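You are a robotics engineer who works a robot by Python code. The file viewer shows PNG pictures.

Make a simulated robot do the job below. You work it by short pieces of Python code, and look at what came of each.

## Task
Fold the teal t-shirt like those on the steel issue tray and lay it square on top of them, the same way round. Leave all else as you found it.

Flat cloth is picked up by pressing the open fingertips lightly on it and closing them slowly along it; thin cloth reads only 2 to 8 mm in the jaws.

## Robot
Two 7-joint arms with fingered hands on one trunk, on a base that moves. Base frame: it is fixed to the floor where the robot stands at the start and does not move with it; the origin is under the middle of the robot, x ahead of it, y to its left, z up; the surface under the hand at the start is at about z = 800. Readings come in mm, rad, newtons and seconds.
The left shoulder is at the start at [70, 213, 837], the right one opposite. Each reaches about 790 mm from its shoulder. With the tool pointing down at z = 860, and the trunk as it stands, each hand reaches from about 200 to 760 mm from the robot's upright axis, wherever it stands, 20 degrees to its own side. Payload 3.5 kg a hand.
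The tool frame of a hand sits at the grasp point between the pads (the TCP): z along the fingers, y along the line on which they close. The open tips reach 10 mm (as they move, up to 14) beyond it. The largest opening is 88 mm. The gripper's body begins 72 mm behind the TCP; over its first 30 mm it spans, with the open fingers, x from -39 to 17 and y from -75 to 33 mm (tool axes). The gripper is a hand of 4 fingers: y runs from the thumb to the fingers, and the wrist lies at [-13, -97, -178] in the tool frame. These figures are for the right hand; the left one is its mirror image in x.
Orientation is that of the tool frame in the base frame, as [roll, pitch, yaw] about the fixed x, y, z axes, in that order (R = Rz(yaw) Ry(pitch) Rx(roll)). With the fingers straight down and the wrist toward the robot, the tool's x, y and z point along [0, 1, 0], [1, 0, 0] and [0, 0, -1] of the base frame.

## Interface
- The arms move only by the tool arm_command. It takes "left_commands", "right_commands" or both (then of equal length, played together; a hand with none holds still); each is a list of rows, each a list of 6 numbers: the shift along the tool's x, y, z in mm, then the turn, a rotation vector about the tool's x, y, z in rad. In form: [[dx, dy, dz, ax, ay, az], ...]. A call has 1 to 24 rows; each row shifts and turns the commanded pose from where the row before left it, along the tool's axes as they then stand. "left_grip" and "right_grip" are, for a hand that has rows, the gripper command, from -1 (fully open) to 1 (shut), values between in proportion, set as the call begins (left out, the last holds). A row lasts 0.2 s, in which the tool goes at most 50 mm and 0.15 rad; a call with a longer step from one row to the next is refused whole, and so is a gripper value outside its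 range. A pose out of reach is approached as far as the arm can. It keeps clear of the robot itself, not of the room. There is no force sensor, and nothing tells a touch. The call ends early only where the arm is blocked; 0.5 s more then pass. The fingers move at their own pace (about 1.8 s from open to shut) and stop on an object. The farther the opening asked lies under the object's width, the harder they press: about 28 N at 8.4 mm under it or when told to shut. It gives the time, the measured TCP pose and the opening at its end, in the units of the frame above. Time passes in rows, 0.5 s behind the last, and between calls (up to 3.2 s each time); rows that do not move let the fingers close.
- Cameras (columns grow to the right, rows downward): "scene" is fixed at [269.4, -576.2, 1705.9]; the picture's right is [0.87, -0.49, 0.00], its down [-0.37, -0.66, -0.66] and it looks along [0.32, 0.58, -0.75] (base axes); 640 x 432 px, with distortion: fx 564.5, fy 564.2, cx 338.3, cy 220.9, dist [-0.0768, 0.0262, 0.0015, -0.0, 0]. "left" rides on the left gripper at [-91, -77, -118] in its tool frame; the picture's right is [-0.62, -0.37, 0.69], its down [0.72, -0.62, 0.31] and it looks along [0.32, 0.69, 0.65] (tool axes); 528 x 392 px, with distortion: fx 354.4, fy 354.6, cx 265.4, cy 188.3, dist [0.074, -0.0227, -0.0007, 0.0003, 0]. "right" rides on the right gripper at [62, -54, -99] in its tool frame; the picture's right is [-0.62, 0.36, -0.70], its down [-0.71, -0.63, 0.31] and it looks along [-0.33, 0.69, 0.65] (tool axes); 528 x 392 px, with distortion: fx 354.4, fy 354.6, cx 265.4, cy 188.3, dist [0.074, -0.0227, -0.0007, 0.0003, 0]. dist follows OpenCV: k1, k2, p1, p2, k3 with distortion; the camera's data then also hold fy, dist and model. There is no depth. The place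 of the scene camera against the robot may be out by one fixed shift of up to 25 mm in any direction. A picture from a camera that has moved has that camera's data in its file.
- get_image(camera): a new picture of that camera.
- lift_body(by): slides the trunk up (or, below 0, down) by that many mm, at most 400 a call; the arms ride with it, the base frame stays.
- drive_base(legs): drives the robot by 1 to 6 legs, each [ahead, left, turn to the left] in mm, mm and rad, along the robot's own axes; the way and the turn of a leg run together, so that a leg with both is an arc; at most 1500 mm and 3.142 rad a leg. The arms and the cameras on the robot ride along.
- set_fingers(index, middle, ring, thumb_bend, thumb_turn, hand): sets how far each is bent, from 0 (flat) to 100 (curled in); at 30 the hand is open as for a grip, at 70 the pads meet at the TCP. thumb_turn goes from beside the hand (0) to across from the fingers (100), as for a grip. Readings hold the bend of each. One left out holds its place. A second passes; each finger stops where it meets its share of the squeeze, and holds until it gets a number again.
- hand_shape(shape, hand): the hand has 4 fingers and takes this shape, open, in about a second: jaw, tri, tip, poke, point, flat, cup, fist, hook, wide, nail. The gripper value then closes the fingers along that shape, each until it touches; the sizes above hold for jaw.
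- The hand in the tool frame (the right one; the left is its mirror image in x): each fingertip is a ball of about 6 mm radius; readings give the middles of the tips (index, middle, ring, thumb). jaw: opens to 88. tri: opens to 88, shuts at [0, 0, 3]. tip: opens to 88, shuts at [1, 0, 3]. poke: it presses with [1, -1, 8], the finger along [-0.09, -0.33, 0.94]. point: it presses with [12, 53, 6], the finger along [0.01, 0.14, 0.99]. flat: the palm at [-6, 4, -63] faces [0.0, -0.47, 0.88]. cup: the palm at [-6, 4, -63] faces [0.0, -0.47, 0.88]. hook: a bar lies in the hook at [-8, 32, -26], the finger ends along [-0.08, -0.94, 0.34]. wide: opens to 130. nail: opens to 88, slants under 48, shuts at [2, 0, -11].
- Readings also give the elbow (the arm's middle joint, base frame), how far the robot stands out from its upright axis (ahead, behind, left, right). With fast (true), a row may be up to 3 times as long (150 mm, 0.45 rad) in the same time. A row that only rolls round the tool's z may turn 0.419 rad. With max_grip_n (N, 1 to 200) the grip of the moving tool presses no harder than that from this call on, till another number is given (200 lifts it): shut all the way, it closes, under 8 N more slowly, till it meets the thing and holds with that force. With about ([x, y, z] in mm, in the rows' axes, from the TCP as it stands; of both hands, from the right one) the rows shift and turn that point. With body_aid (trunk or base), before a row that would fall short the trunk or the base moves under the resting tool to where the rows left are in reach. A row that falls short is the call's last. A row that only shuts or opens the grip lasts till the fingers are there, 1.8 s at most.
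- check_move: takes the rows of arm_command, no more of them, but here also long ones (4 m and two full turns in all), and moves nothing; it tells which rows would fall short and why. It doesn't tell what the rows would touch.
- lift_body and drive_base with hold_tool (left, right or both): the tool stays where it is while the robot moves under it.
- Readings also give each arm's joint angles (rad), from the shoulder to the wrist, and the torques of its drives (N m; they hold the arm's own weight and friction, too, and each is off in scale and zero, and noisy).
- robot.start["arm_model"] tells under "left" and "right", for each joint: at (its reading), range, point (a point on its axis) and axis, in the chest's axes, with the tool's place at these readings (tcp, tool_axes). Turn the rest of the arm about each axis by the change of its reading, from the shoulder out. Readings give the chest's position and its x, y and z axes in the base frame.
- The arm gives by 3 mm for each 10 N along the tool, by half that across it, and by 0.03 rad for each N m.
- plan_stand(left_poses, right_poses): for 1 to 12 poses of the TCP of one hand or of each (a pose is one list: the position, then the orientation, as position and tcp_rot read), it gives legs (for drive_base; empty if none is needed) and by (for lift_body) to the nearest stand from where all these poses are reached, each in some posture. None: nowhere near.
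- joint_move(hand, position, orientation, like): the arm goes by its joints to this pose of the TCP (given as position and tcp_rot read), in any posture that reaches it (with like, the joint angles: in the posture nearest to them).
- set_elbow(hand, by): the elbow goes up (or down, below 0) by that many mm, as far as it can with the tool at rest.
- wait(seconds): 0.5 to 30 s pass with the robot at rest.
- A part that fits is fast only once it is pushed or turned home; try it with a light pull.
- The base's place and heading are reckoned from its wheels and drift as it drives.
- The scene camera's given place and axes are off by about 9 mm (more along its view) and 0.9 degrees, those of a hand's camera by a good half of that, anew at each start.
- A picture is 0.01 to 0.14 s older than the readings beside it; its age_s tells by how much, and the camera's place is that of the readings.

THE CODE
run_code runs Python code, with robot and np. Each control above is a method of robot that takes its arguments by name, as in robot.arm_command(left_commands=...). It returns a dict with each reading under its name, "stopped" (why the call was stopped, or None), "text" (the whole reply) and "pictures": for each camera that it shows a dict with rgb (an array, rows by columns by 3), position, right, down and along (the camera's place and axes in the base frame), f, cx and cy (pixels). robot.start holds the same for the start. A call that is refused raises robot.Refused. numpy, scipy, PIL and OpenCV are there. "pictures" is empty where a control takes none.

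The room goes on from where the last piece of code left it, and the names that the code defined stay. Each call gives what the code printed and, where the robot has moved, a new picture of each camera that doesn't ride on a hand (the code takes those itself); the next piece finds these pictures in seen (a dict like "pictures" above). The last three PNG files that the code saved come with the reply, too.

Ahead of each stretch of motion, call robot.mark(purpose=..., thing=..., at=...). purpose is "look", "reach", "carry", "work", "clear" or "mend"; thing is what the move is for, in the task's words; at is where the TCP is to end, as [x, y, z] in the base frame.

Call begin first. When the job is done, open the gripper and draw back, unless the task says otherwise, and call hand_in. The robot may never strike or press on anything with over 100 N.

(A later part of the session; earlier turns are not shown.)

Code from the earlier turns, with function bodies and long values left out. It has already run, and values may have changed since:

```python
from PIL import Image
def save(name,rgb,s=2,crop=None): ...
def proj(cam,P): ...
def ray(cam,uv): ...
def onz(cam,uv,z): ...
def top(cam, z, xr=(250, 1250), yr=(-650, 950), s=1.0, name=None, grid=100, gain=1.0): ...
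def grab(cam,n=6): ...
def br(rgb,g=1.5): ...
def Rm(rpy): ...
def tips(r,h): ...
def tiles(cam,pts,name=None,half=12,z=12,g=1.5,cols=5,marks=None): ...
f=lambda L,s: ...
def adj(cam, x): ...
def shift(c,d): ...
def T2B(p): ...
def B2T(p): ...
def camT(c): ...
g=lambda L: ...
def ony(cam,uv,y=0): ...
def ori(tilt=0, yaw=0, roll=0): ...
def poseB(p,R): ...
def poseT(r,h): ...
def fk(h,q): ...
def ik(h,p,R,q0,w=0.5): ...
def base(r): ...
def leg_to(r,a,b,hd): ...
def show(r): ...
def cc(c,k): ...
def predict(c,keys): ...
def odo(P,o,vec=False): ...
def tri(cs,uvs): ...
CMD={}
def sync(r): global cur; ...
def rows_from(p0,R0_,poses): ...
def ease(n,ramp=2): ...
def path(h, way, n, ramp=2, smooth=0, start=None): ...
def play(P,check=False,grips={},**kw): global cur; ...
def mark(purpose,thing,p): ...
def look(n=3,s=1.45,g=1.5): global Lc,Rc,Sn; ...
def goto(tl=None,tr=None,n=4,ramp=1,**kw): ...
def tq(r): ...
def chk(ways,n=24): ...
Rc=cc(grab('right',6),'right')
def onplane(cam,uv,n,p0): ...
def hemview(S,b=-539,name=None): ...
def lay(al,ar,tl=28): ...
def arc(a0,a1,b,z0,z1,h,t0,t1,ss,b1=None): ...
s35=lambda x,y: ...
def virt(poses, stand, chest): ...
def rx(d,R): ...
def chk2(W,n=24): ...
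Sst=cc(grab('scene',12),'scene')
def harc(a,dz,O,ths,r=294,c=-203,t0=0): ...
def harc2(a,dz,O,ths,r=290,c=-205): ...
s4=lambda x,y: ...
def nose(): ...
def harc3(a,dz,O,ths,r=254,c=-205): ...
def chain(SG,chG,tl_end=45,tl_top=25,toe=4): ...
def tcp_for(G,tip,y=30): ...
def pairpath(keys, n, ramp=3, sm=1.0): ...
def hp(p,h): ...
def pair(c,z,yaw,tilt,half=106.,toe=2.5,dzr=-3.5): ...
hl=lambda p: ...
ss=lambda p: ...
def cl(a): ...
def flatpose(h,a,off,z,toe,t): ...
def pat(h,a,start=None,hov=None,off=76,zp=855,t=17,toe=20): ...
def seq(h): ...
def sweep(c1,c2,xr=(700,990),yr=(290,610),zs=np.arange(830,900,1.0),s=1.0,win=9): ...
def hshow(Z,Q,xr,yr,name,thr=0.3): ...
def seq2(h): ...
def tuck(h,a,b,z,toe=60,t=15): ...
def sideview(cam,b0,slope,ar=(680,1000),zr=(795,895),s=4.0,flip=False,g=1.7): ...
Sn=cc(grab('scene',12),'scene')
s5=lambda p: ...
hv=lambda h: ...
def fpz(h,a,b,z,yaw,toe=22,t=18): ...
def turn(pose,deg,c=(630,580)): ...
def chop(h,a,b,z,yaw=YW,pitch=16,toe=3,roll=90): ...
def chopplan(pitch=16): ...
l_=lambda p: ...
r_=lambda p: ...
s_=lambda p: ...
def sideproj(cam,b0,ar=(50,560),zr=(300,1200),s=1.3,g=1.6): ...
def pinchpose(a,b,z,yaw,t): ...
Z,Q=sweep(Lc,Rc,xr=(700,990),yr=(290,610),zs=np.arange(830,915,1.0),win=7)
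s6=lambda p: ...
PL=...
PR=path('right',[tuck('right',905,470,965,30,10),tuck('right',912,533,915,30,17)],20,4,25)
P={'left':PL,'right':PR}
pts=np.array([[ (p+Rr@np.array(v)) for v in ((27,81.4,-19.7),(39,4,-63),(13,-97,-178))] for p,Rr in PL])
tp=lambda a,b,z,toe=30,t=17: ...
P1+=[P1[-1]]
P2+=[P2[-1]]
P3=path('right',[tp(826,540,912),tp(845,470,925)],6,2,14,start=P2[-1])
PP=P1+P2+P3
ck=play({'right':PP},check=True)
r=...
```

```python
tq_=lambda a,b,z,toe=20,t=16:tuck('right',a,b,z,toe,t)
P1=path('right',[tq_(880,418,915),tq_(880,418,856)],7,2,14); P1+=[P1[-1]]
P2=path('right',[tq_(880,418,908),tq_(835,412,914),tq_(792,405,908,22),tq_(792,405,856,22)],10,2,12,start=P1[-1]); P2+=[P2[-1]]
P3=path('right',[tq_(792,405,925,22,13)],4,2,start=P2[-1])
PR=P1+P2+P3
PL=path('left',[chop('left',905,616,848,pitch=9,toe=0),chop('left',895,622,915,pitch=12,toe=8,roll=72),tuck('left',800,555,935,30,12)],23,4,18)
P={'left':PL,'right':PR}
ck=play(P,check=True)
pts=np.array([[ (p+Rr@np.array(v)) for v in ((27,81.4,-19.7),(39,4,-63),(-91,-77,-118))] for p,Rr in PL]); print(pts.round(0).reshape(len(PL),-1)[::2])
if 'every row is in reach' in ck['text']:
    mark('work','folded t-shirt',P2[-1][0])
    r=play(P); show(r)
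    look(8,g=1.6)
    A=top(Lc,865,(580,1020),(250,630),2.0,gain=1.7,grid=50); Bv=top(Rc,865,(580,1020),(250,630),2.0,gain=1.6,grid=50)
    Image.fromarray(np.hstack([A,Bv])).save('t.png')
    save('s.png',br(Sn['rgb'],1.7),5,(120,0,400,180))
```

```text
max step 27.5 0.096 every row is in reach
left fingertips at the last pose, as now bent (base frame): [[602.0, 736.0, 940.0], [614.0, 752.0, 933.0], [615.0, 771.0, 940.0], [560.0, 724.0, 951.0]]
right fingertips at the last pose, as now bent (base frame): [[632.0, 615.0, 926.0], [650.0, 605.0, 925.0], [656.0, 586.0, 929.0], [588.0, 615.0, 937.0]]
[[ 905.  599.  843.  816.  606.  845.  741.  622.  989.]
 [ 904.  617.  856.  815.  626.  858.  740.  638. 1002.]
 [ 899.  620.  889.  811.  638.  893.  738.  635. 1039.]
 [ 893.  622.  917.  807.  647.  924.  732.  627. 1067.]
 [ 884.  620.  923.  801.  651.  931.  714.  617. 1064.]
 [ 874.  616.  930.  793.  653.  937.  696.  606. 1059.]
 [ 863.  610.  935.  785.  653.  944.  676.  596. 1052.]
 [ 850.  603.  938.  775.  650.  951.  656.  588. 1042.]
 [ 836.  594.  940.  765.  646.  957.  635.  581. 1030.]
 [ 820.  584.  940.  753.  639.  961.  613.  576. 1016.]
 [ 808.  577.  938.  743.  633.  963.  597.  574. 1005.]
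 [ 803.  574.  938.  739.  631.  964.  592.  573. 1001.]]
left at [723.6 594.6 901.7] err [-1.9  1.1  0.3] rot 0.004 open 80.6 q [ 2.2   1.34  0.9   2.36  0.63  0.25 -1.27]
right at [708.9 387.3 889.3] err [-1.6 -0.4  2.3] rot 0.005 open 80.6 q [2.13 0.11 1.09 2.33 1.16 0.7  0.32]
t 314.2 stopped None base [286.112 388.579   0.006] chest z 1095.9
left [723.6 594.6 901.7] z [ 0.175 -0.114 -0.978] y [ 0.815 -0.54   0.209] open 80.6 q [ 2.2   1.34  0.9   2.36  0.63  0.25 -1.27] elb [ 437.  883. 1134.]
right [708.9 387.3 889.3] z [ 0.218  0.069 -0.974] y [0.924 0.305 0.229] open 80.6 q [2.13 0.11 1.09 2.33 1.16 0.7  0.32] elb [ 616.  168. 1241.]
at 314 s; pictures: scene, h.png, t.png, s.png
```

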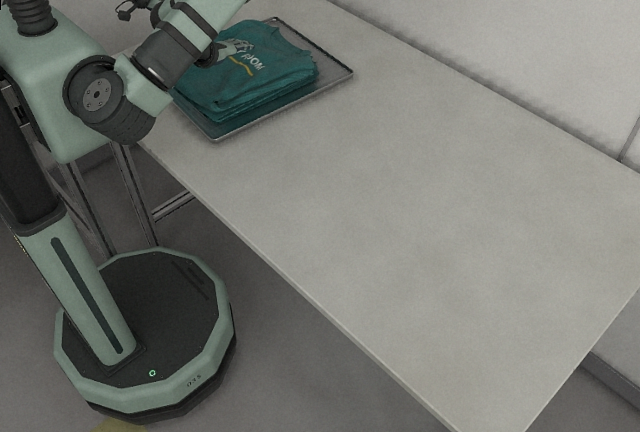

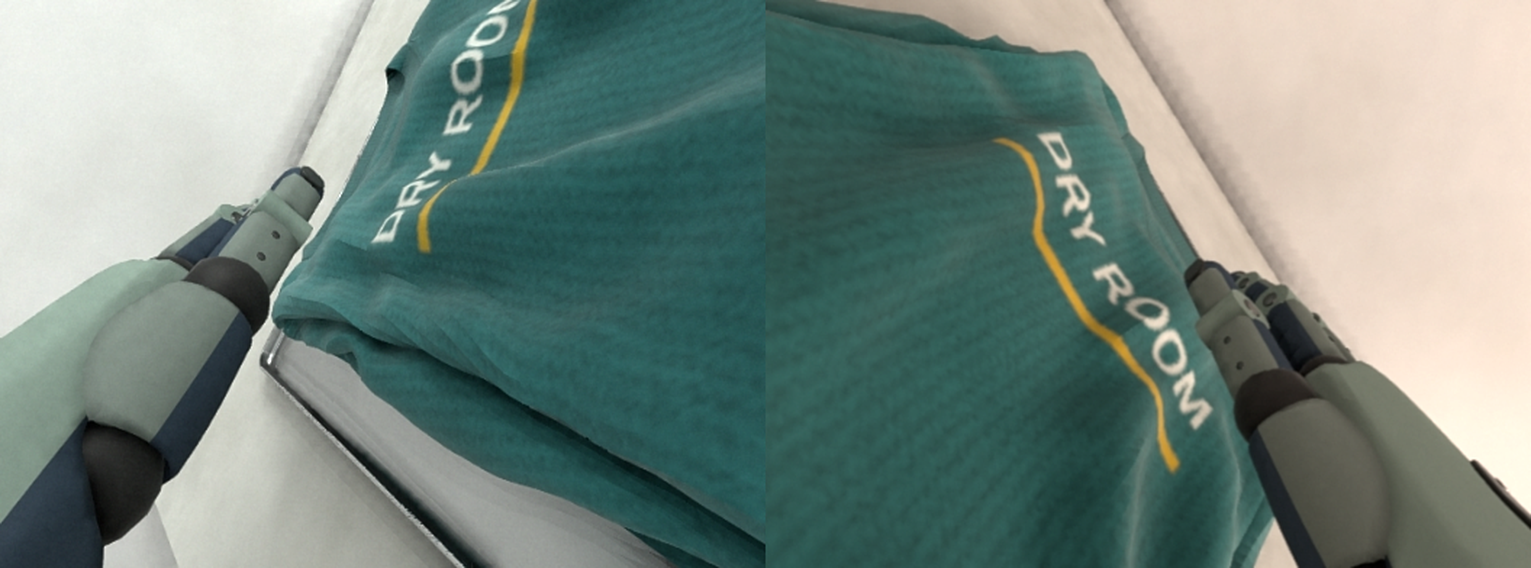

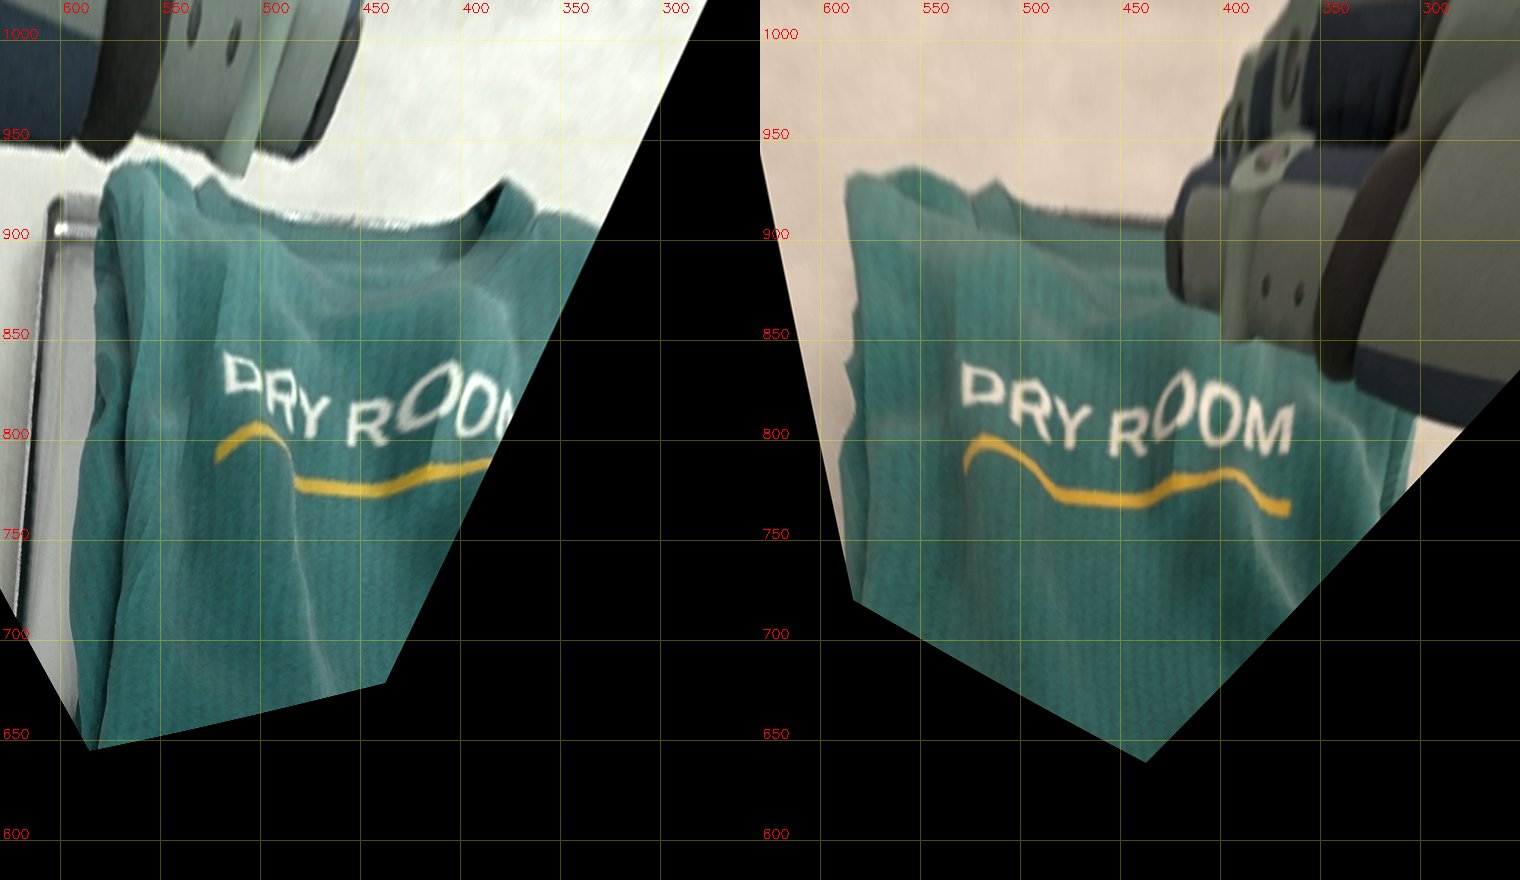

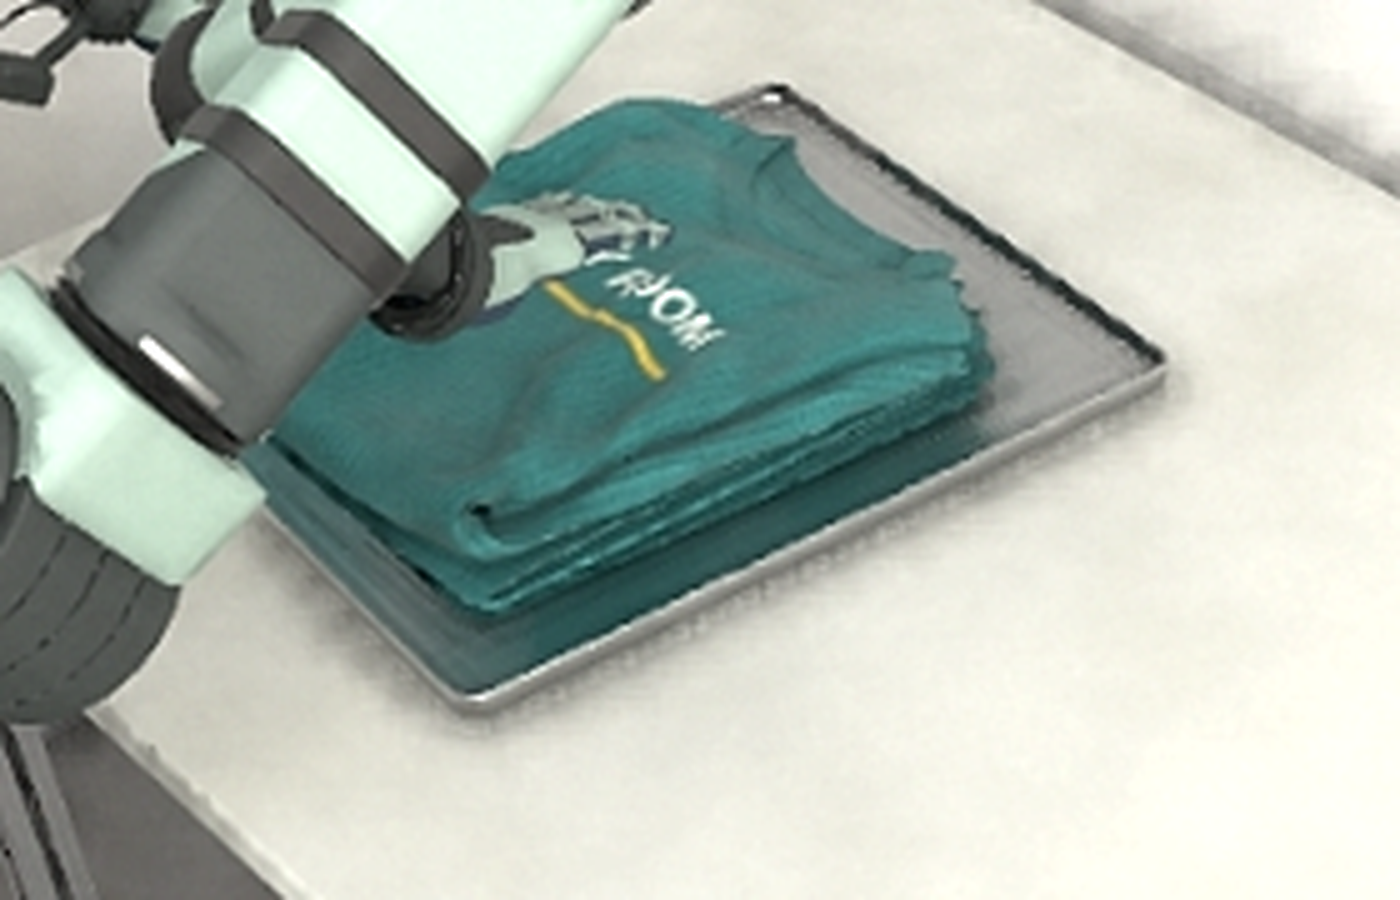

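```python
mark('reach','folded t-shirt',CMD['right'][0]-[100,0,0])
r=robot.drive_base(legs=[[-105,0,0]]); sync(r); show(r)
look(10,g=1.6)
A=top(Lc,858,(560,1000),(250,630),2.0,gain=1.7,grid=50); Bv=top(Rc,858,(560,1000),(250,630),2.0,gain=1.6,grid=50)
Image.fromarray(np.hstack([A,Bv])).save('t.png')
save('s.png',br(Sn['rgb'],1.7),6,(130,0,370,160))
```

```text
t 315.9 stopped None base [181.809 385.045   0.004] chest z 1095.8
left [619.7 594.1 901.8] z [ 0.175 -0.116 -0.978] y [ 0.814 -0.541  0.21 ] open 80.6 q [ 2.2   1.34  0.9   2.36  0.64  0.25 -1.27] elb [ 333.  883. 1134.]
right [604.7 386.9 888.9] z [ 0.219  0.067 -0.974] y [0.926 0.302 0.229] open 80.6 q [2.13 0.11 1.09 2.33 1.16 0.7  0.32] elb [ 511.  168. 1241.]
at 316 s; pictures: scene, h.png, t.png, s.png
```

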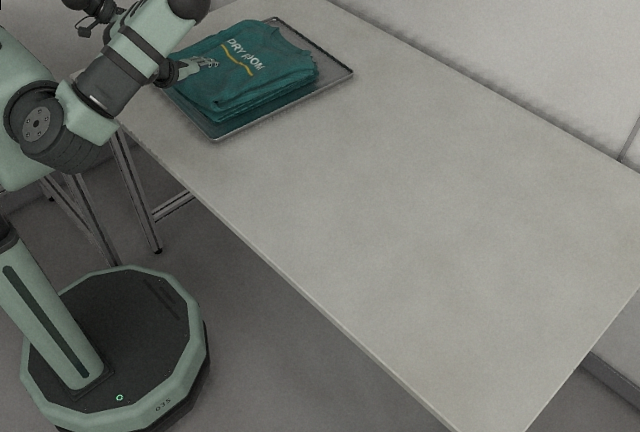

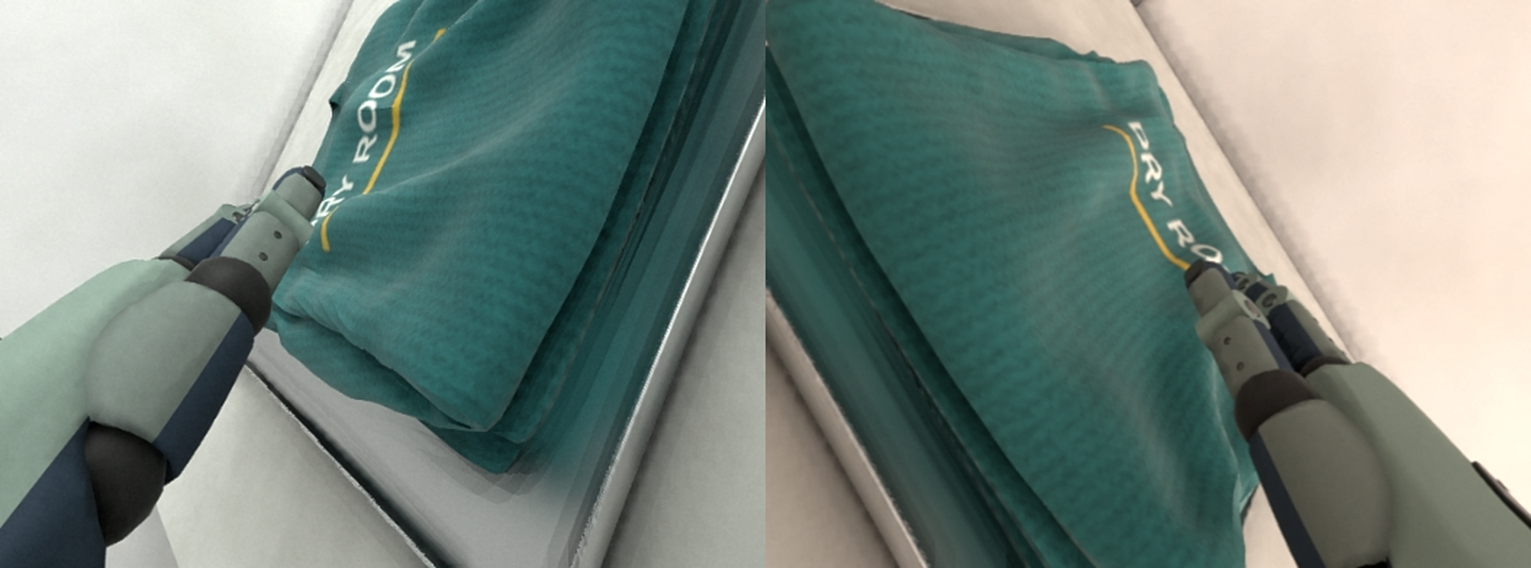

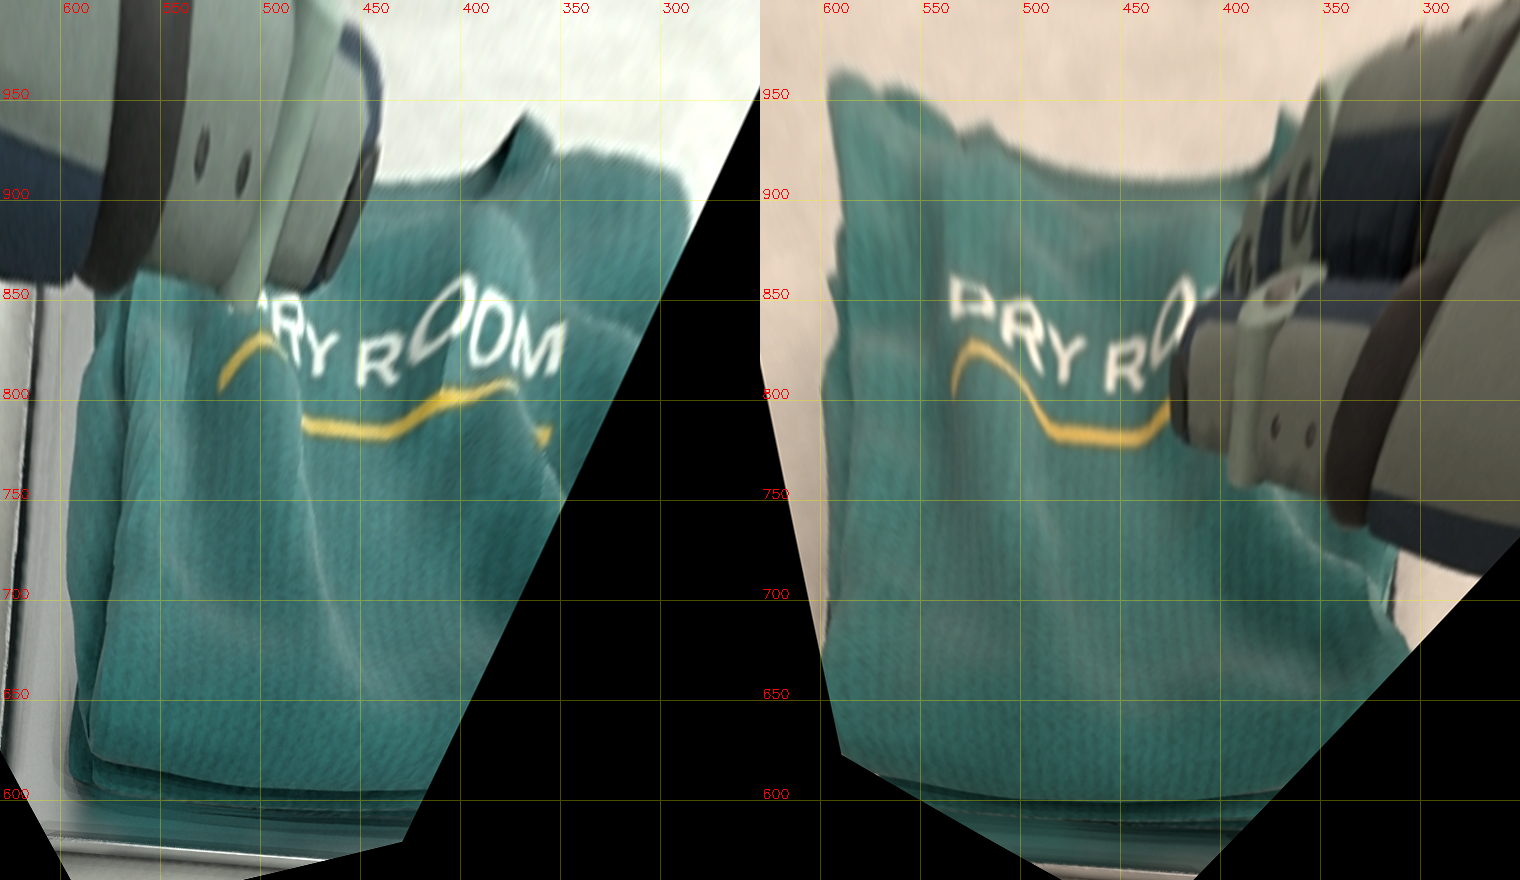

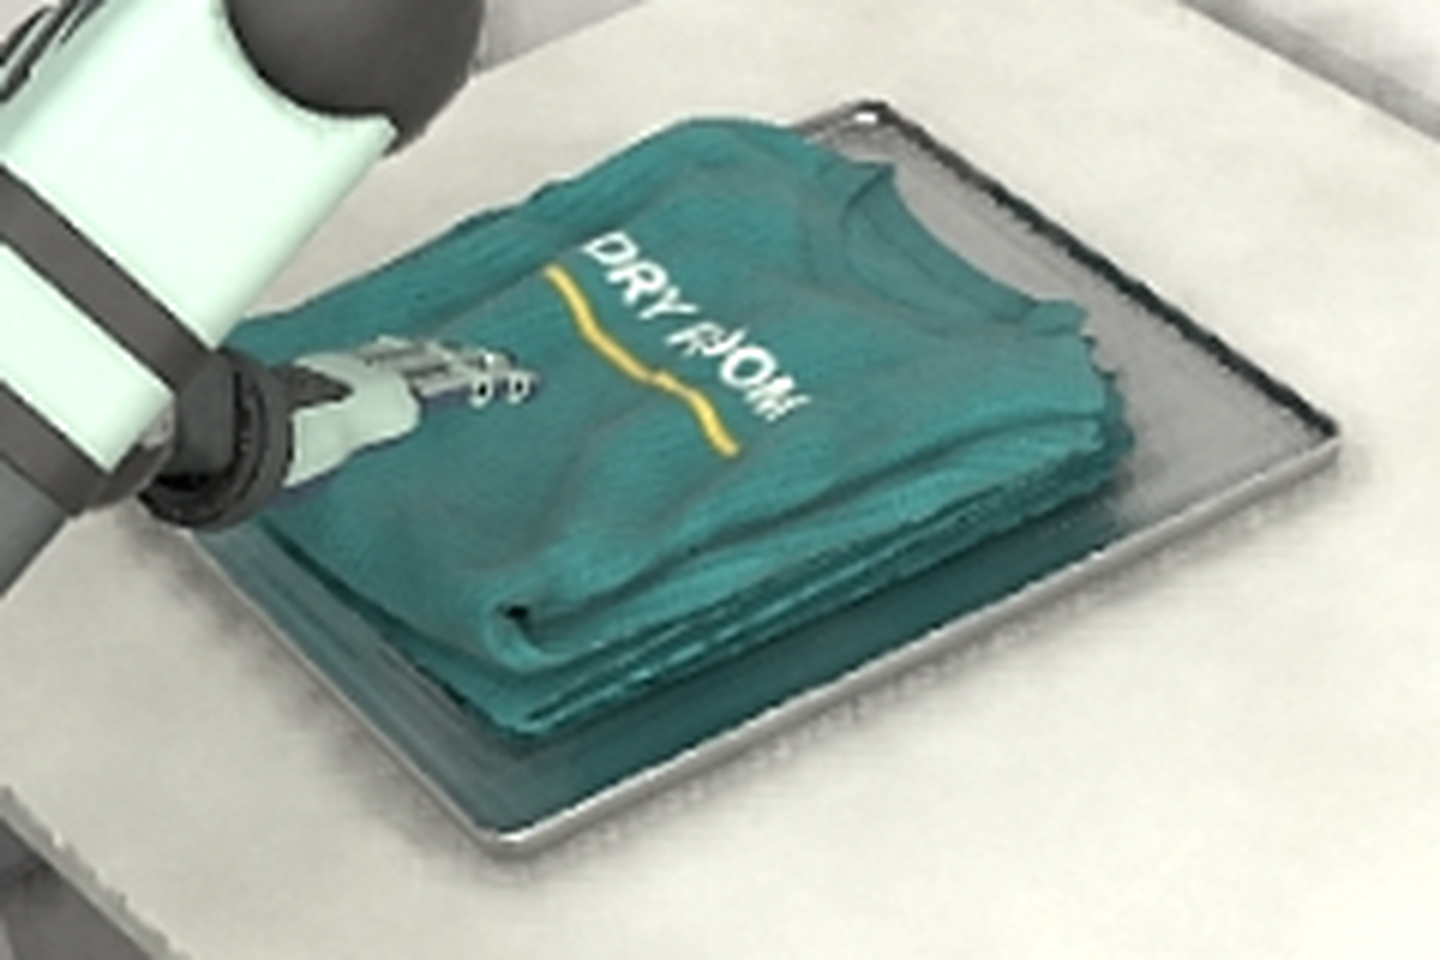

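```python
fl=lambda z,t=17:tuck('left',800,507,z,16,t); fr=lambda z,t=17:tuck('right',712,362,z,20,t)
vl=(np.array([610.,590,1050]),ori(-8,-10)); vr=(np.array([600.,305,1047]),ori(-8,2))
PL=path('left',[fl(912),fl(858)],8,2,16); PL+=[PL[-1]]
PR=path('right',[fr(912),fr(856)],8,2,16); PR+=[PR[-1]]
QL=path('left',[fl(925),vl],12,3,22,start=PL[-1]); QR=path('right',[fr(925),vr],12,3,22,start=PR[-1])
ck=play({'left':PL+QL,'right':PR+QR},check=True)
```

```text
max step 30.8 0.078 every row is in reach
left fingertips at the last pose, as now bent (base frame): [[510.0, 731.0, 1060.0], [512.0, 751.0, 1051.0], [507.0, 768.0, 1060.0], [482.0, 704.0, 1083.0]]
right fingertips at the last pose, as now bent (base frame): [[569.0, 492.0, 1056.0], [582.0, 477.0, 1050.0], [582.0, 457.0, 1055.0], [533.0, 505.0, 1079.0]]
at 316 s; pictures: scene
```

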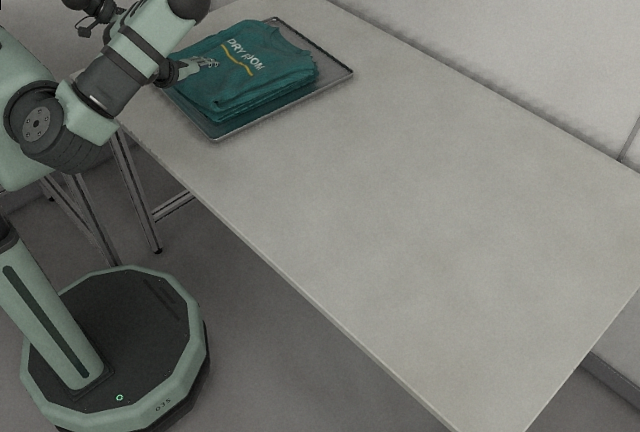

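```python
mark('work','folded t-shirt',PR[-1][0])
r=play({'left':PL,'right':PR})
mark('clear','folded t-shirt',vr[0])
r=play({'left':QL,'right':QR})
look(12,g=1.5)
A=top(Lc,862,(570,1020),(250,640),2.0,gain=1.7,grid=50); Bv=top(Rc,862,(570,1020),(250,640),2.0,gain=1.6,grid=50)
Image.fromarray(np.hstack([A,Bv])).save('t.png')
cr=(135,10,360,150)
ims=[np.array(Image.fromarray(br(c['rgb'],g)).crop(cr).resize((1125,700),Image.LANCZOS)) for c,g in ((Sst,1.5),(Sn,1.6))]
Image.fromarray(np.vstack(ims)).save('s.png')
```

```text
left at [720.7 525.  818.5] err [-0.8 -0.2  1.2] rot 0.005 open 80.6 q [ 1.78  0.81  0.89  2.02  0.21  0.68 -1.12]
right at [632.7 348.1 813.8] err [ 0.1 -0.2  1.5] rot 0.009 open 80.6 q [ 1.88  0.24  0.86  2.23  0.85  1.06 -0.04]
left at [ 609.8  589.3 1050.5] err [-0.2 -0.7  0.5] rot 0.005 open 80.6 q [ 2.6   0.85  1.12  2.13  1.27 -0.29 -0.47]
right at [ 599.7  305.4 1046.3] err [-0.3  0.4 -0.7] rot 0.005 open 80.6 q [ 2.57  0.44  1.2   2.11  1.2  -0.3   0.06]
at 322 s; pictures: scene, h.png, t.png, s.png
```

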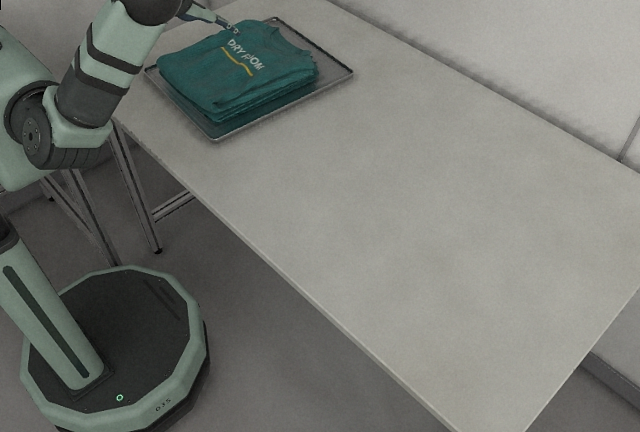

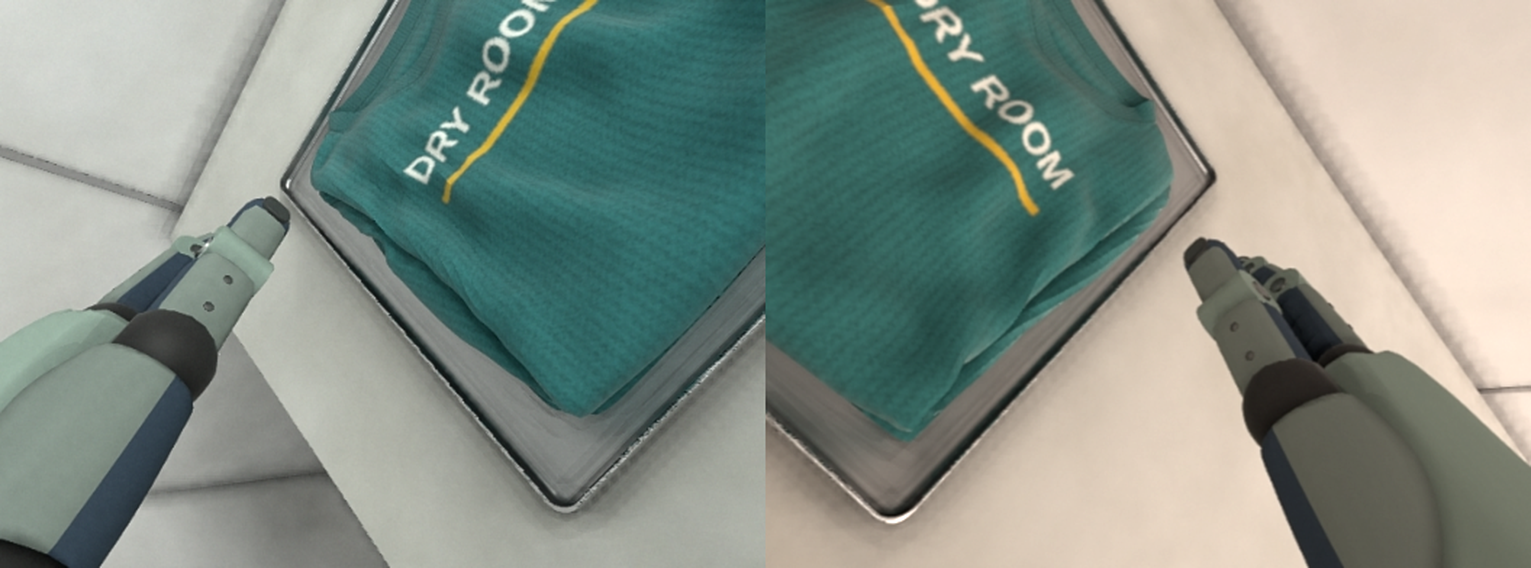

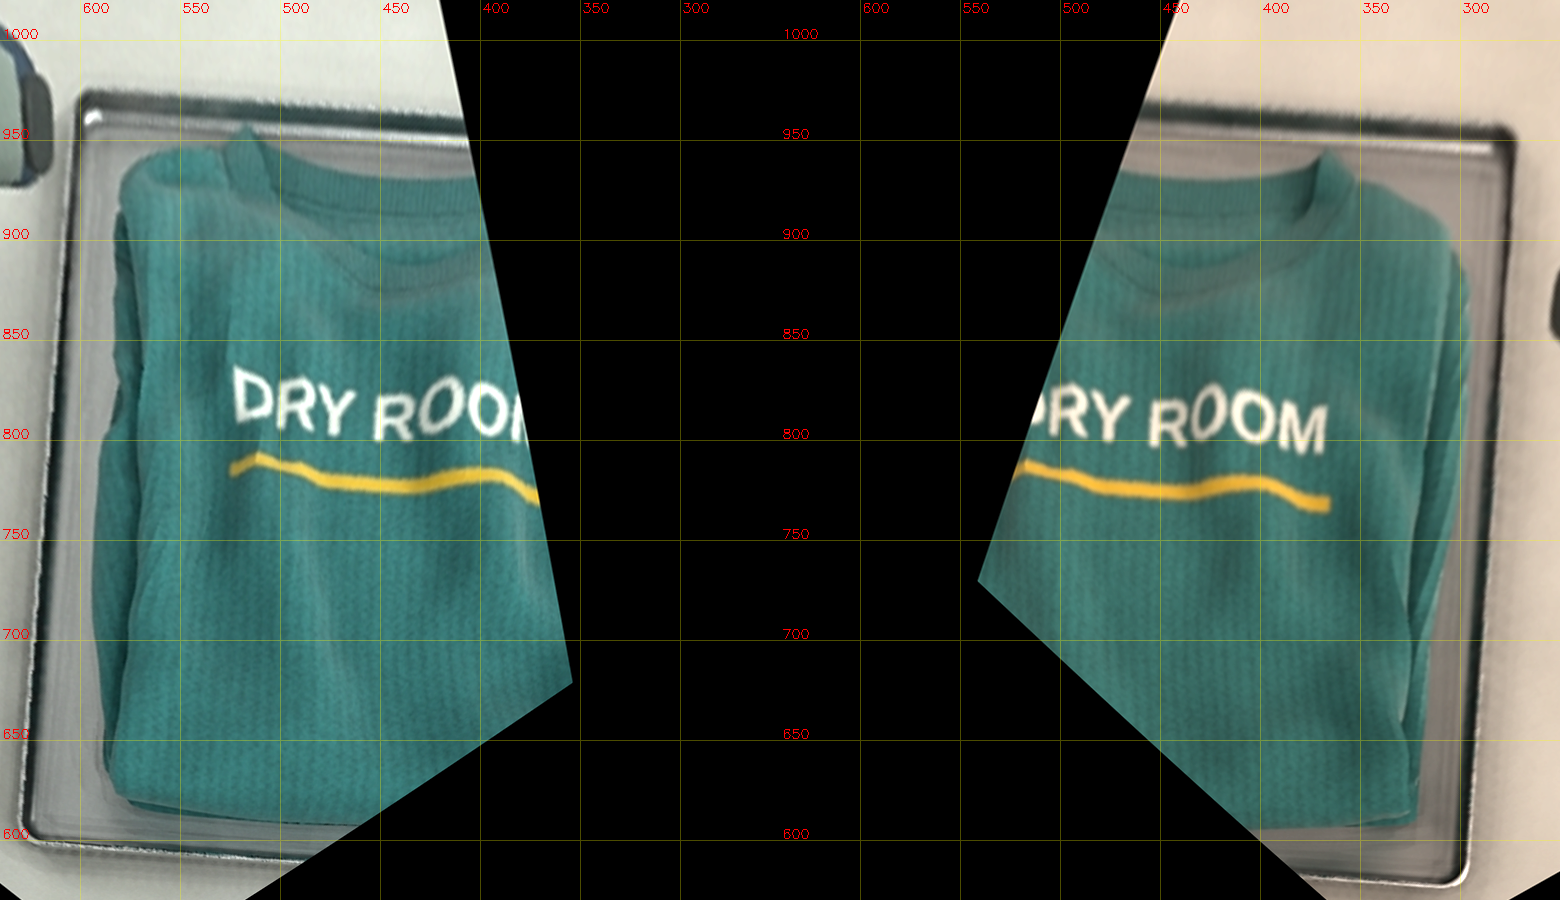

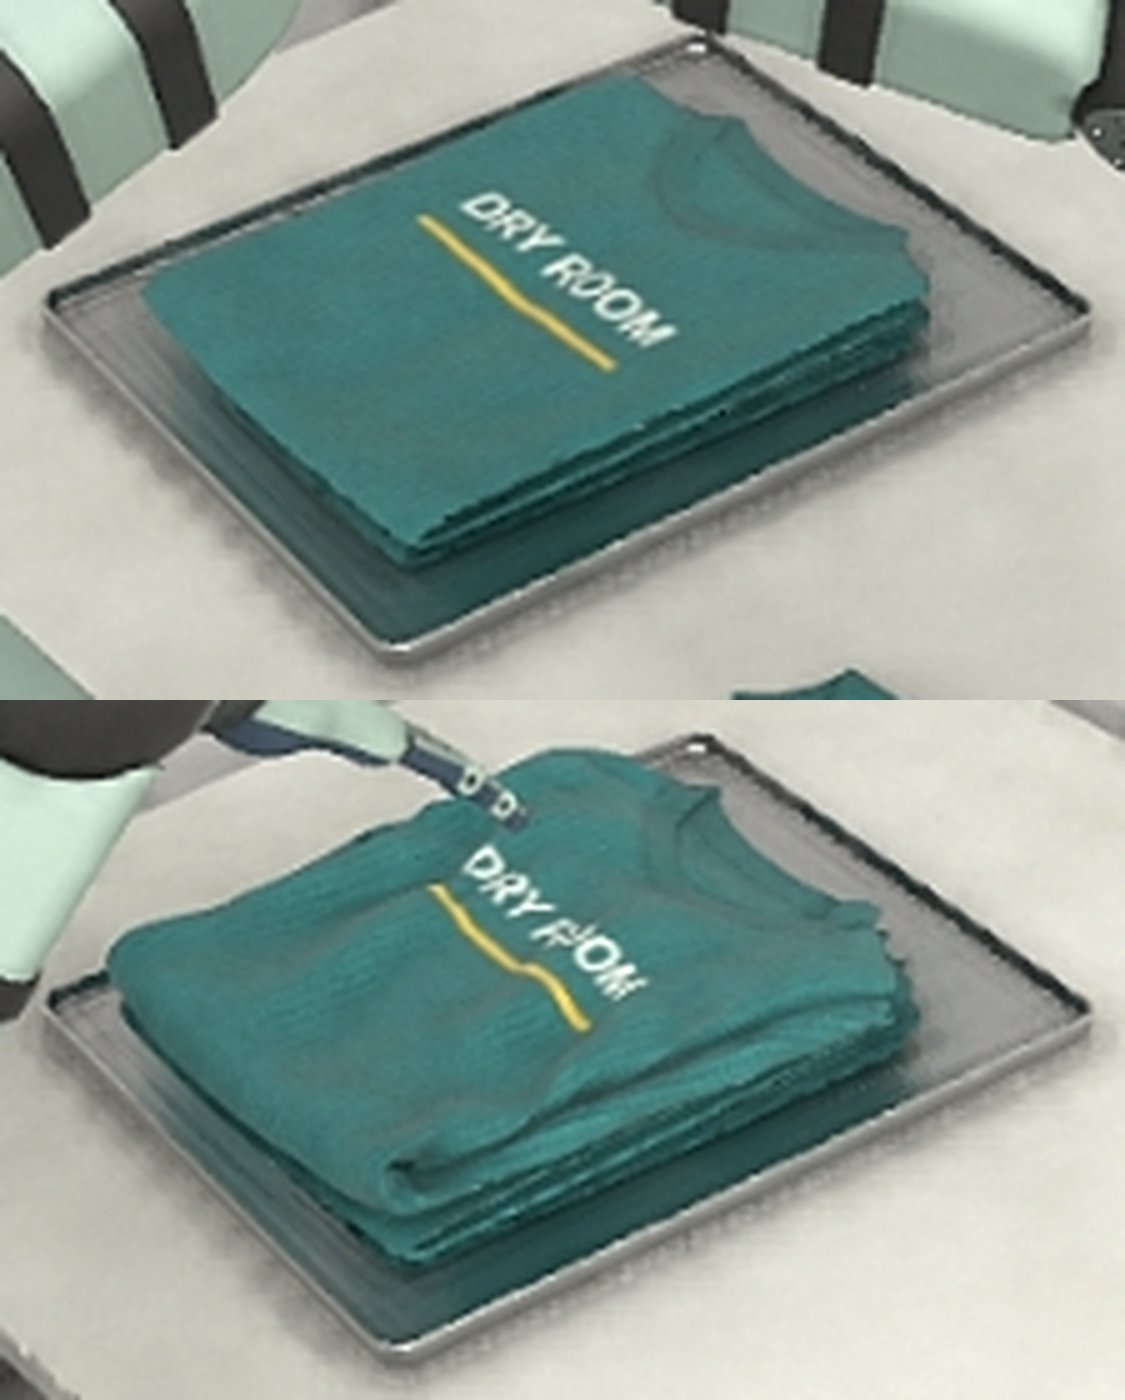

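```python
mark('clear','folded t-shirt',CMD['right'][0]-[120,0,0])
r=robot.hand_shape(shape='jaw',hand='left'); r=robot.hand_shape(shape='jaw',hand='right')
r=robot.drive_base(legs=[[-120,0,0]]); sync(r); show(r)
look(12,g=1.5)
cr=(135,10,360,150)
ims=[np.array(Image.fromarray(br(c['rgb'],g)).crop(cr).resize((1125,700),Image.LANCZOS)) for c,g in ((Sst,1.5),(Sn,1.6))]
Image.fromarray(np.vstack(ims)).save('s.png')
Z,Q=sweep(Lc,Rc,xr=(600,990),yr=(290,610),zs=np.arange(830,915,1.0),win=9)
print('height percentiles',np.percentile(Z[Q>0.5],[10,50,90]) if (Q>0.5).any() else None,(Q>0.5).mean())
```

```text
t 325.5 stopped None base [ 60.404 387.182  -0.001] chest z 1096.0
left [ 487.1  589.  1050.5] z [-0.139  0.025 -0.99 ] y [ 0.974 -0.177 -0.141] open 80.5 q [ 2.6   0.84  1.12  2.13  1.27 -0.3  -0.47] elb [ 251.  803. 1274.]
right [ 476.5  304.4 1046.7] z [-0.139 -0.006 -0.99 ] y [ 0.99   0.031 -0.139] open 85.7 q [ 2.57  0.43  1.2   2.1   1.2  -0.31  0.05] elb [ 287.   76. 1326.]
height percentiles [838. 866. 876.] 0.08884615384615385
at 331 s; pictures: scene, h.png, s.png
```

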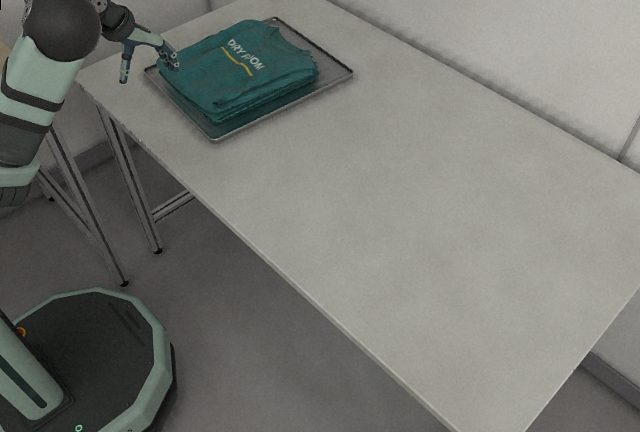

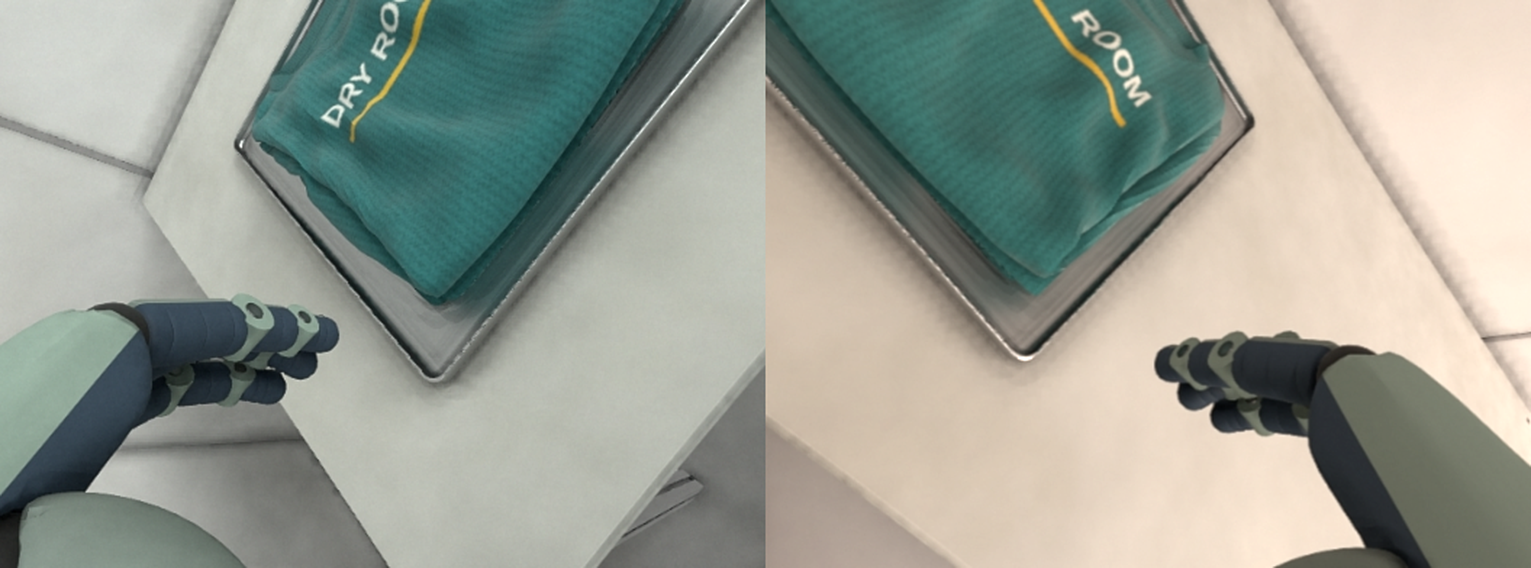

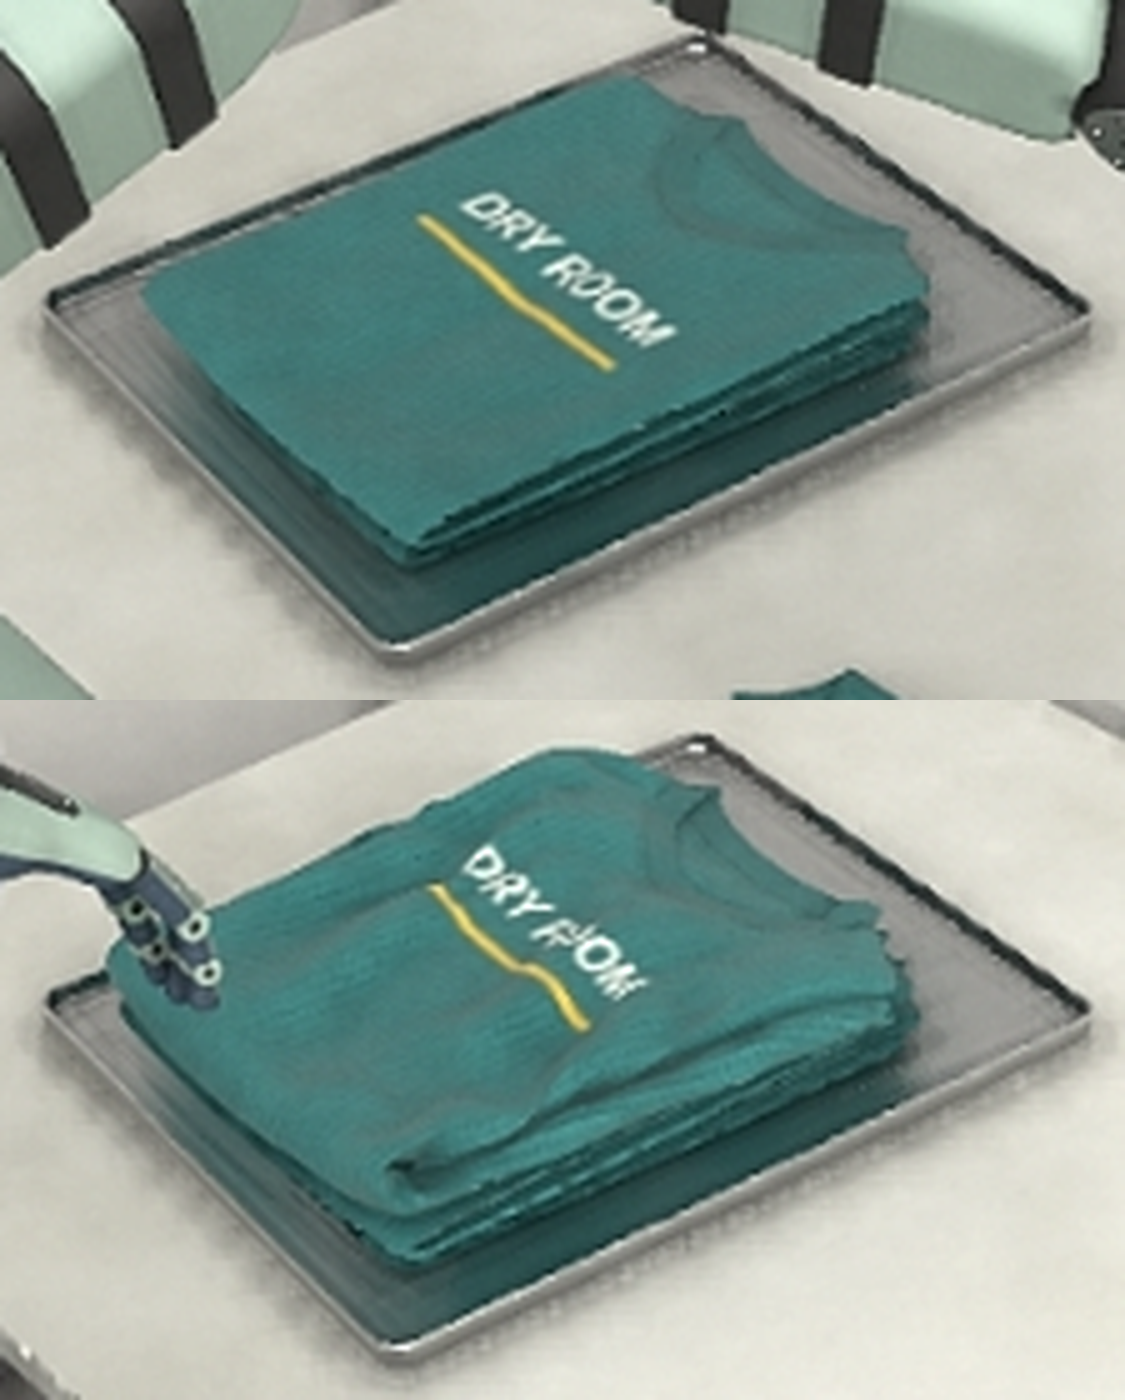

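Request:
hand_in()

```text
Handed in.
```

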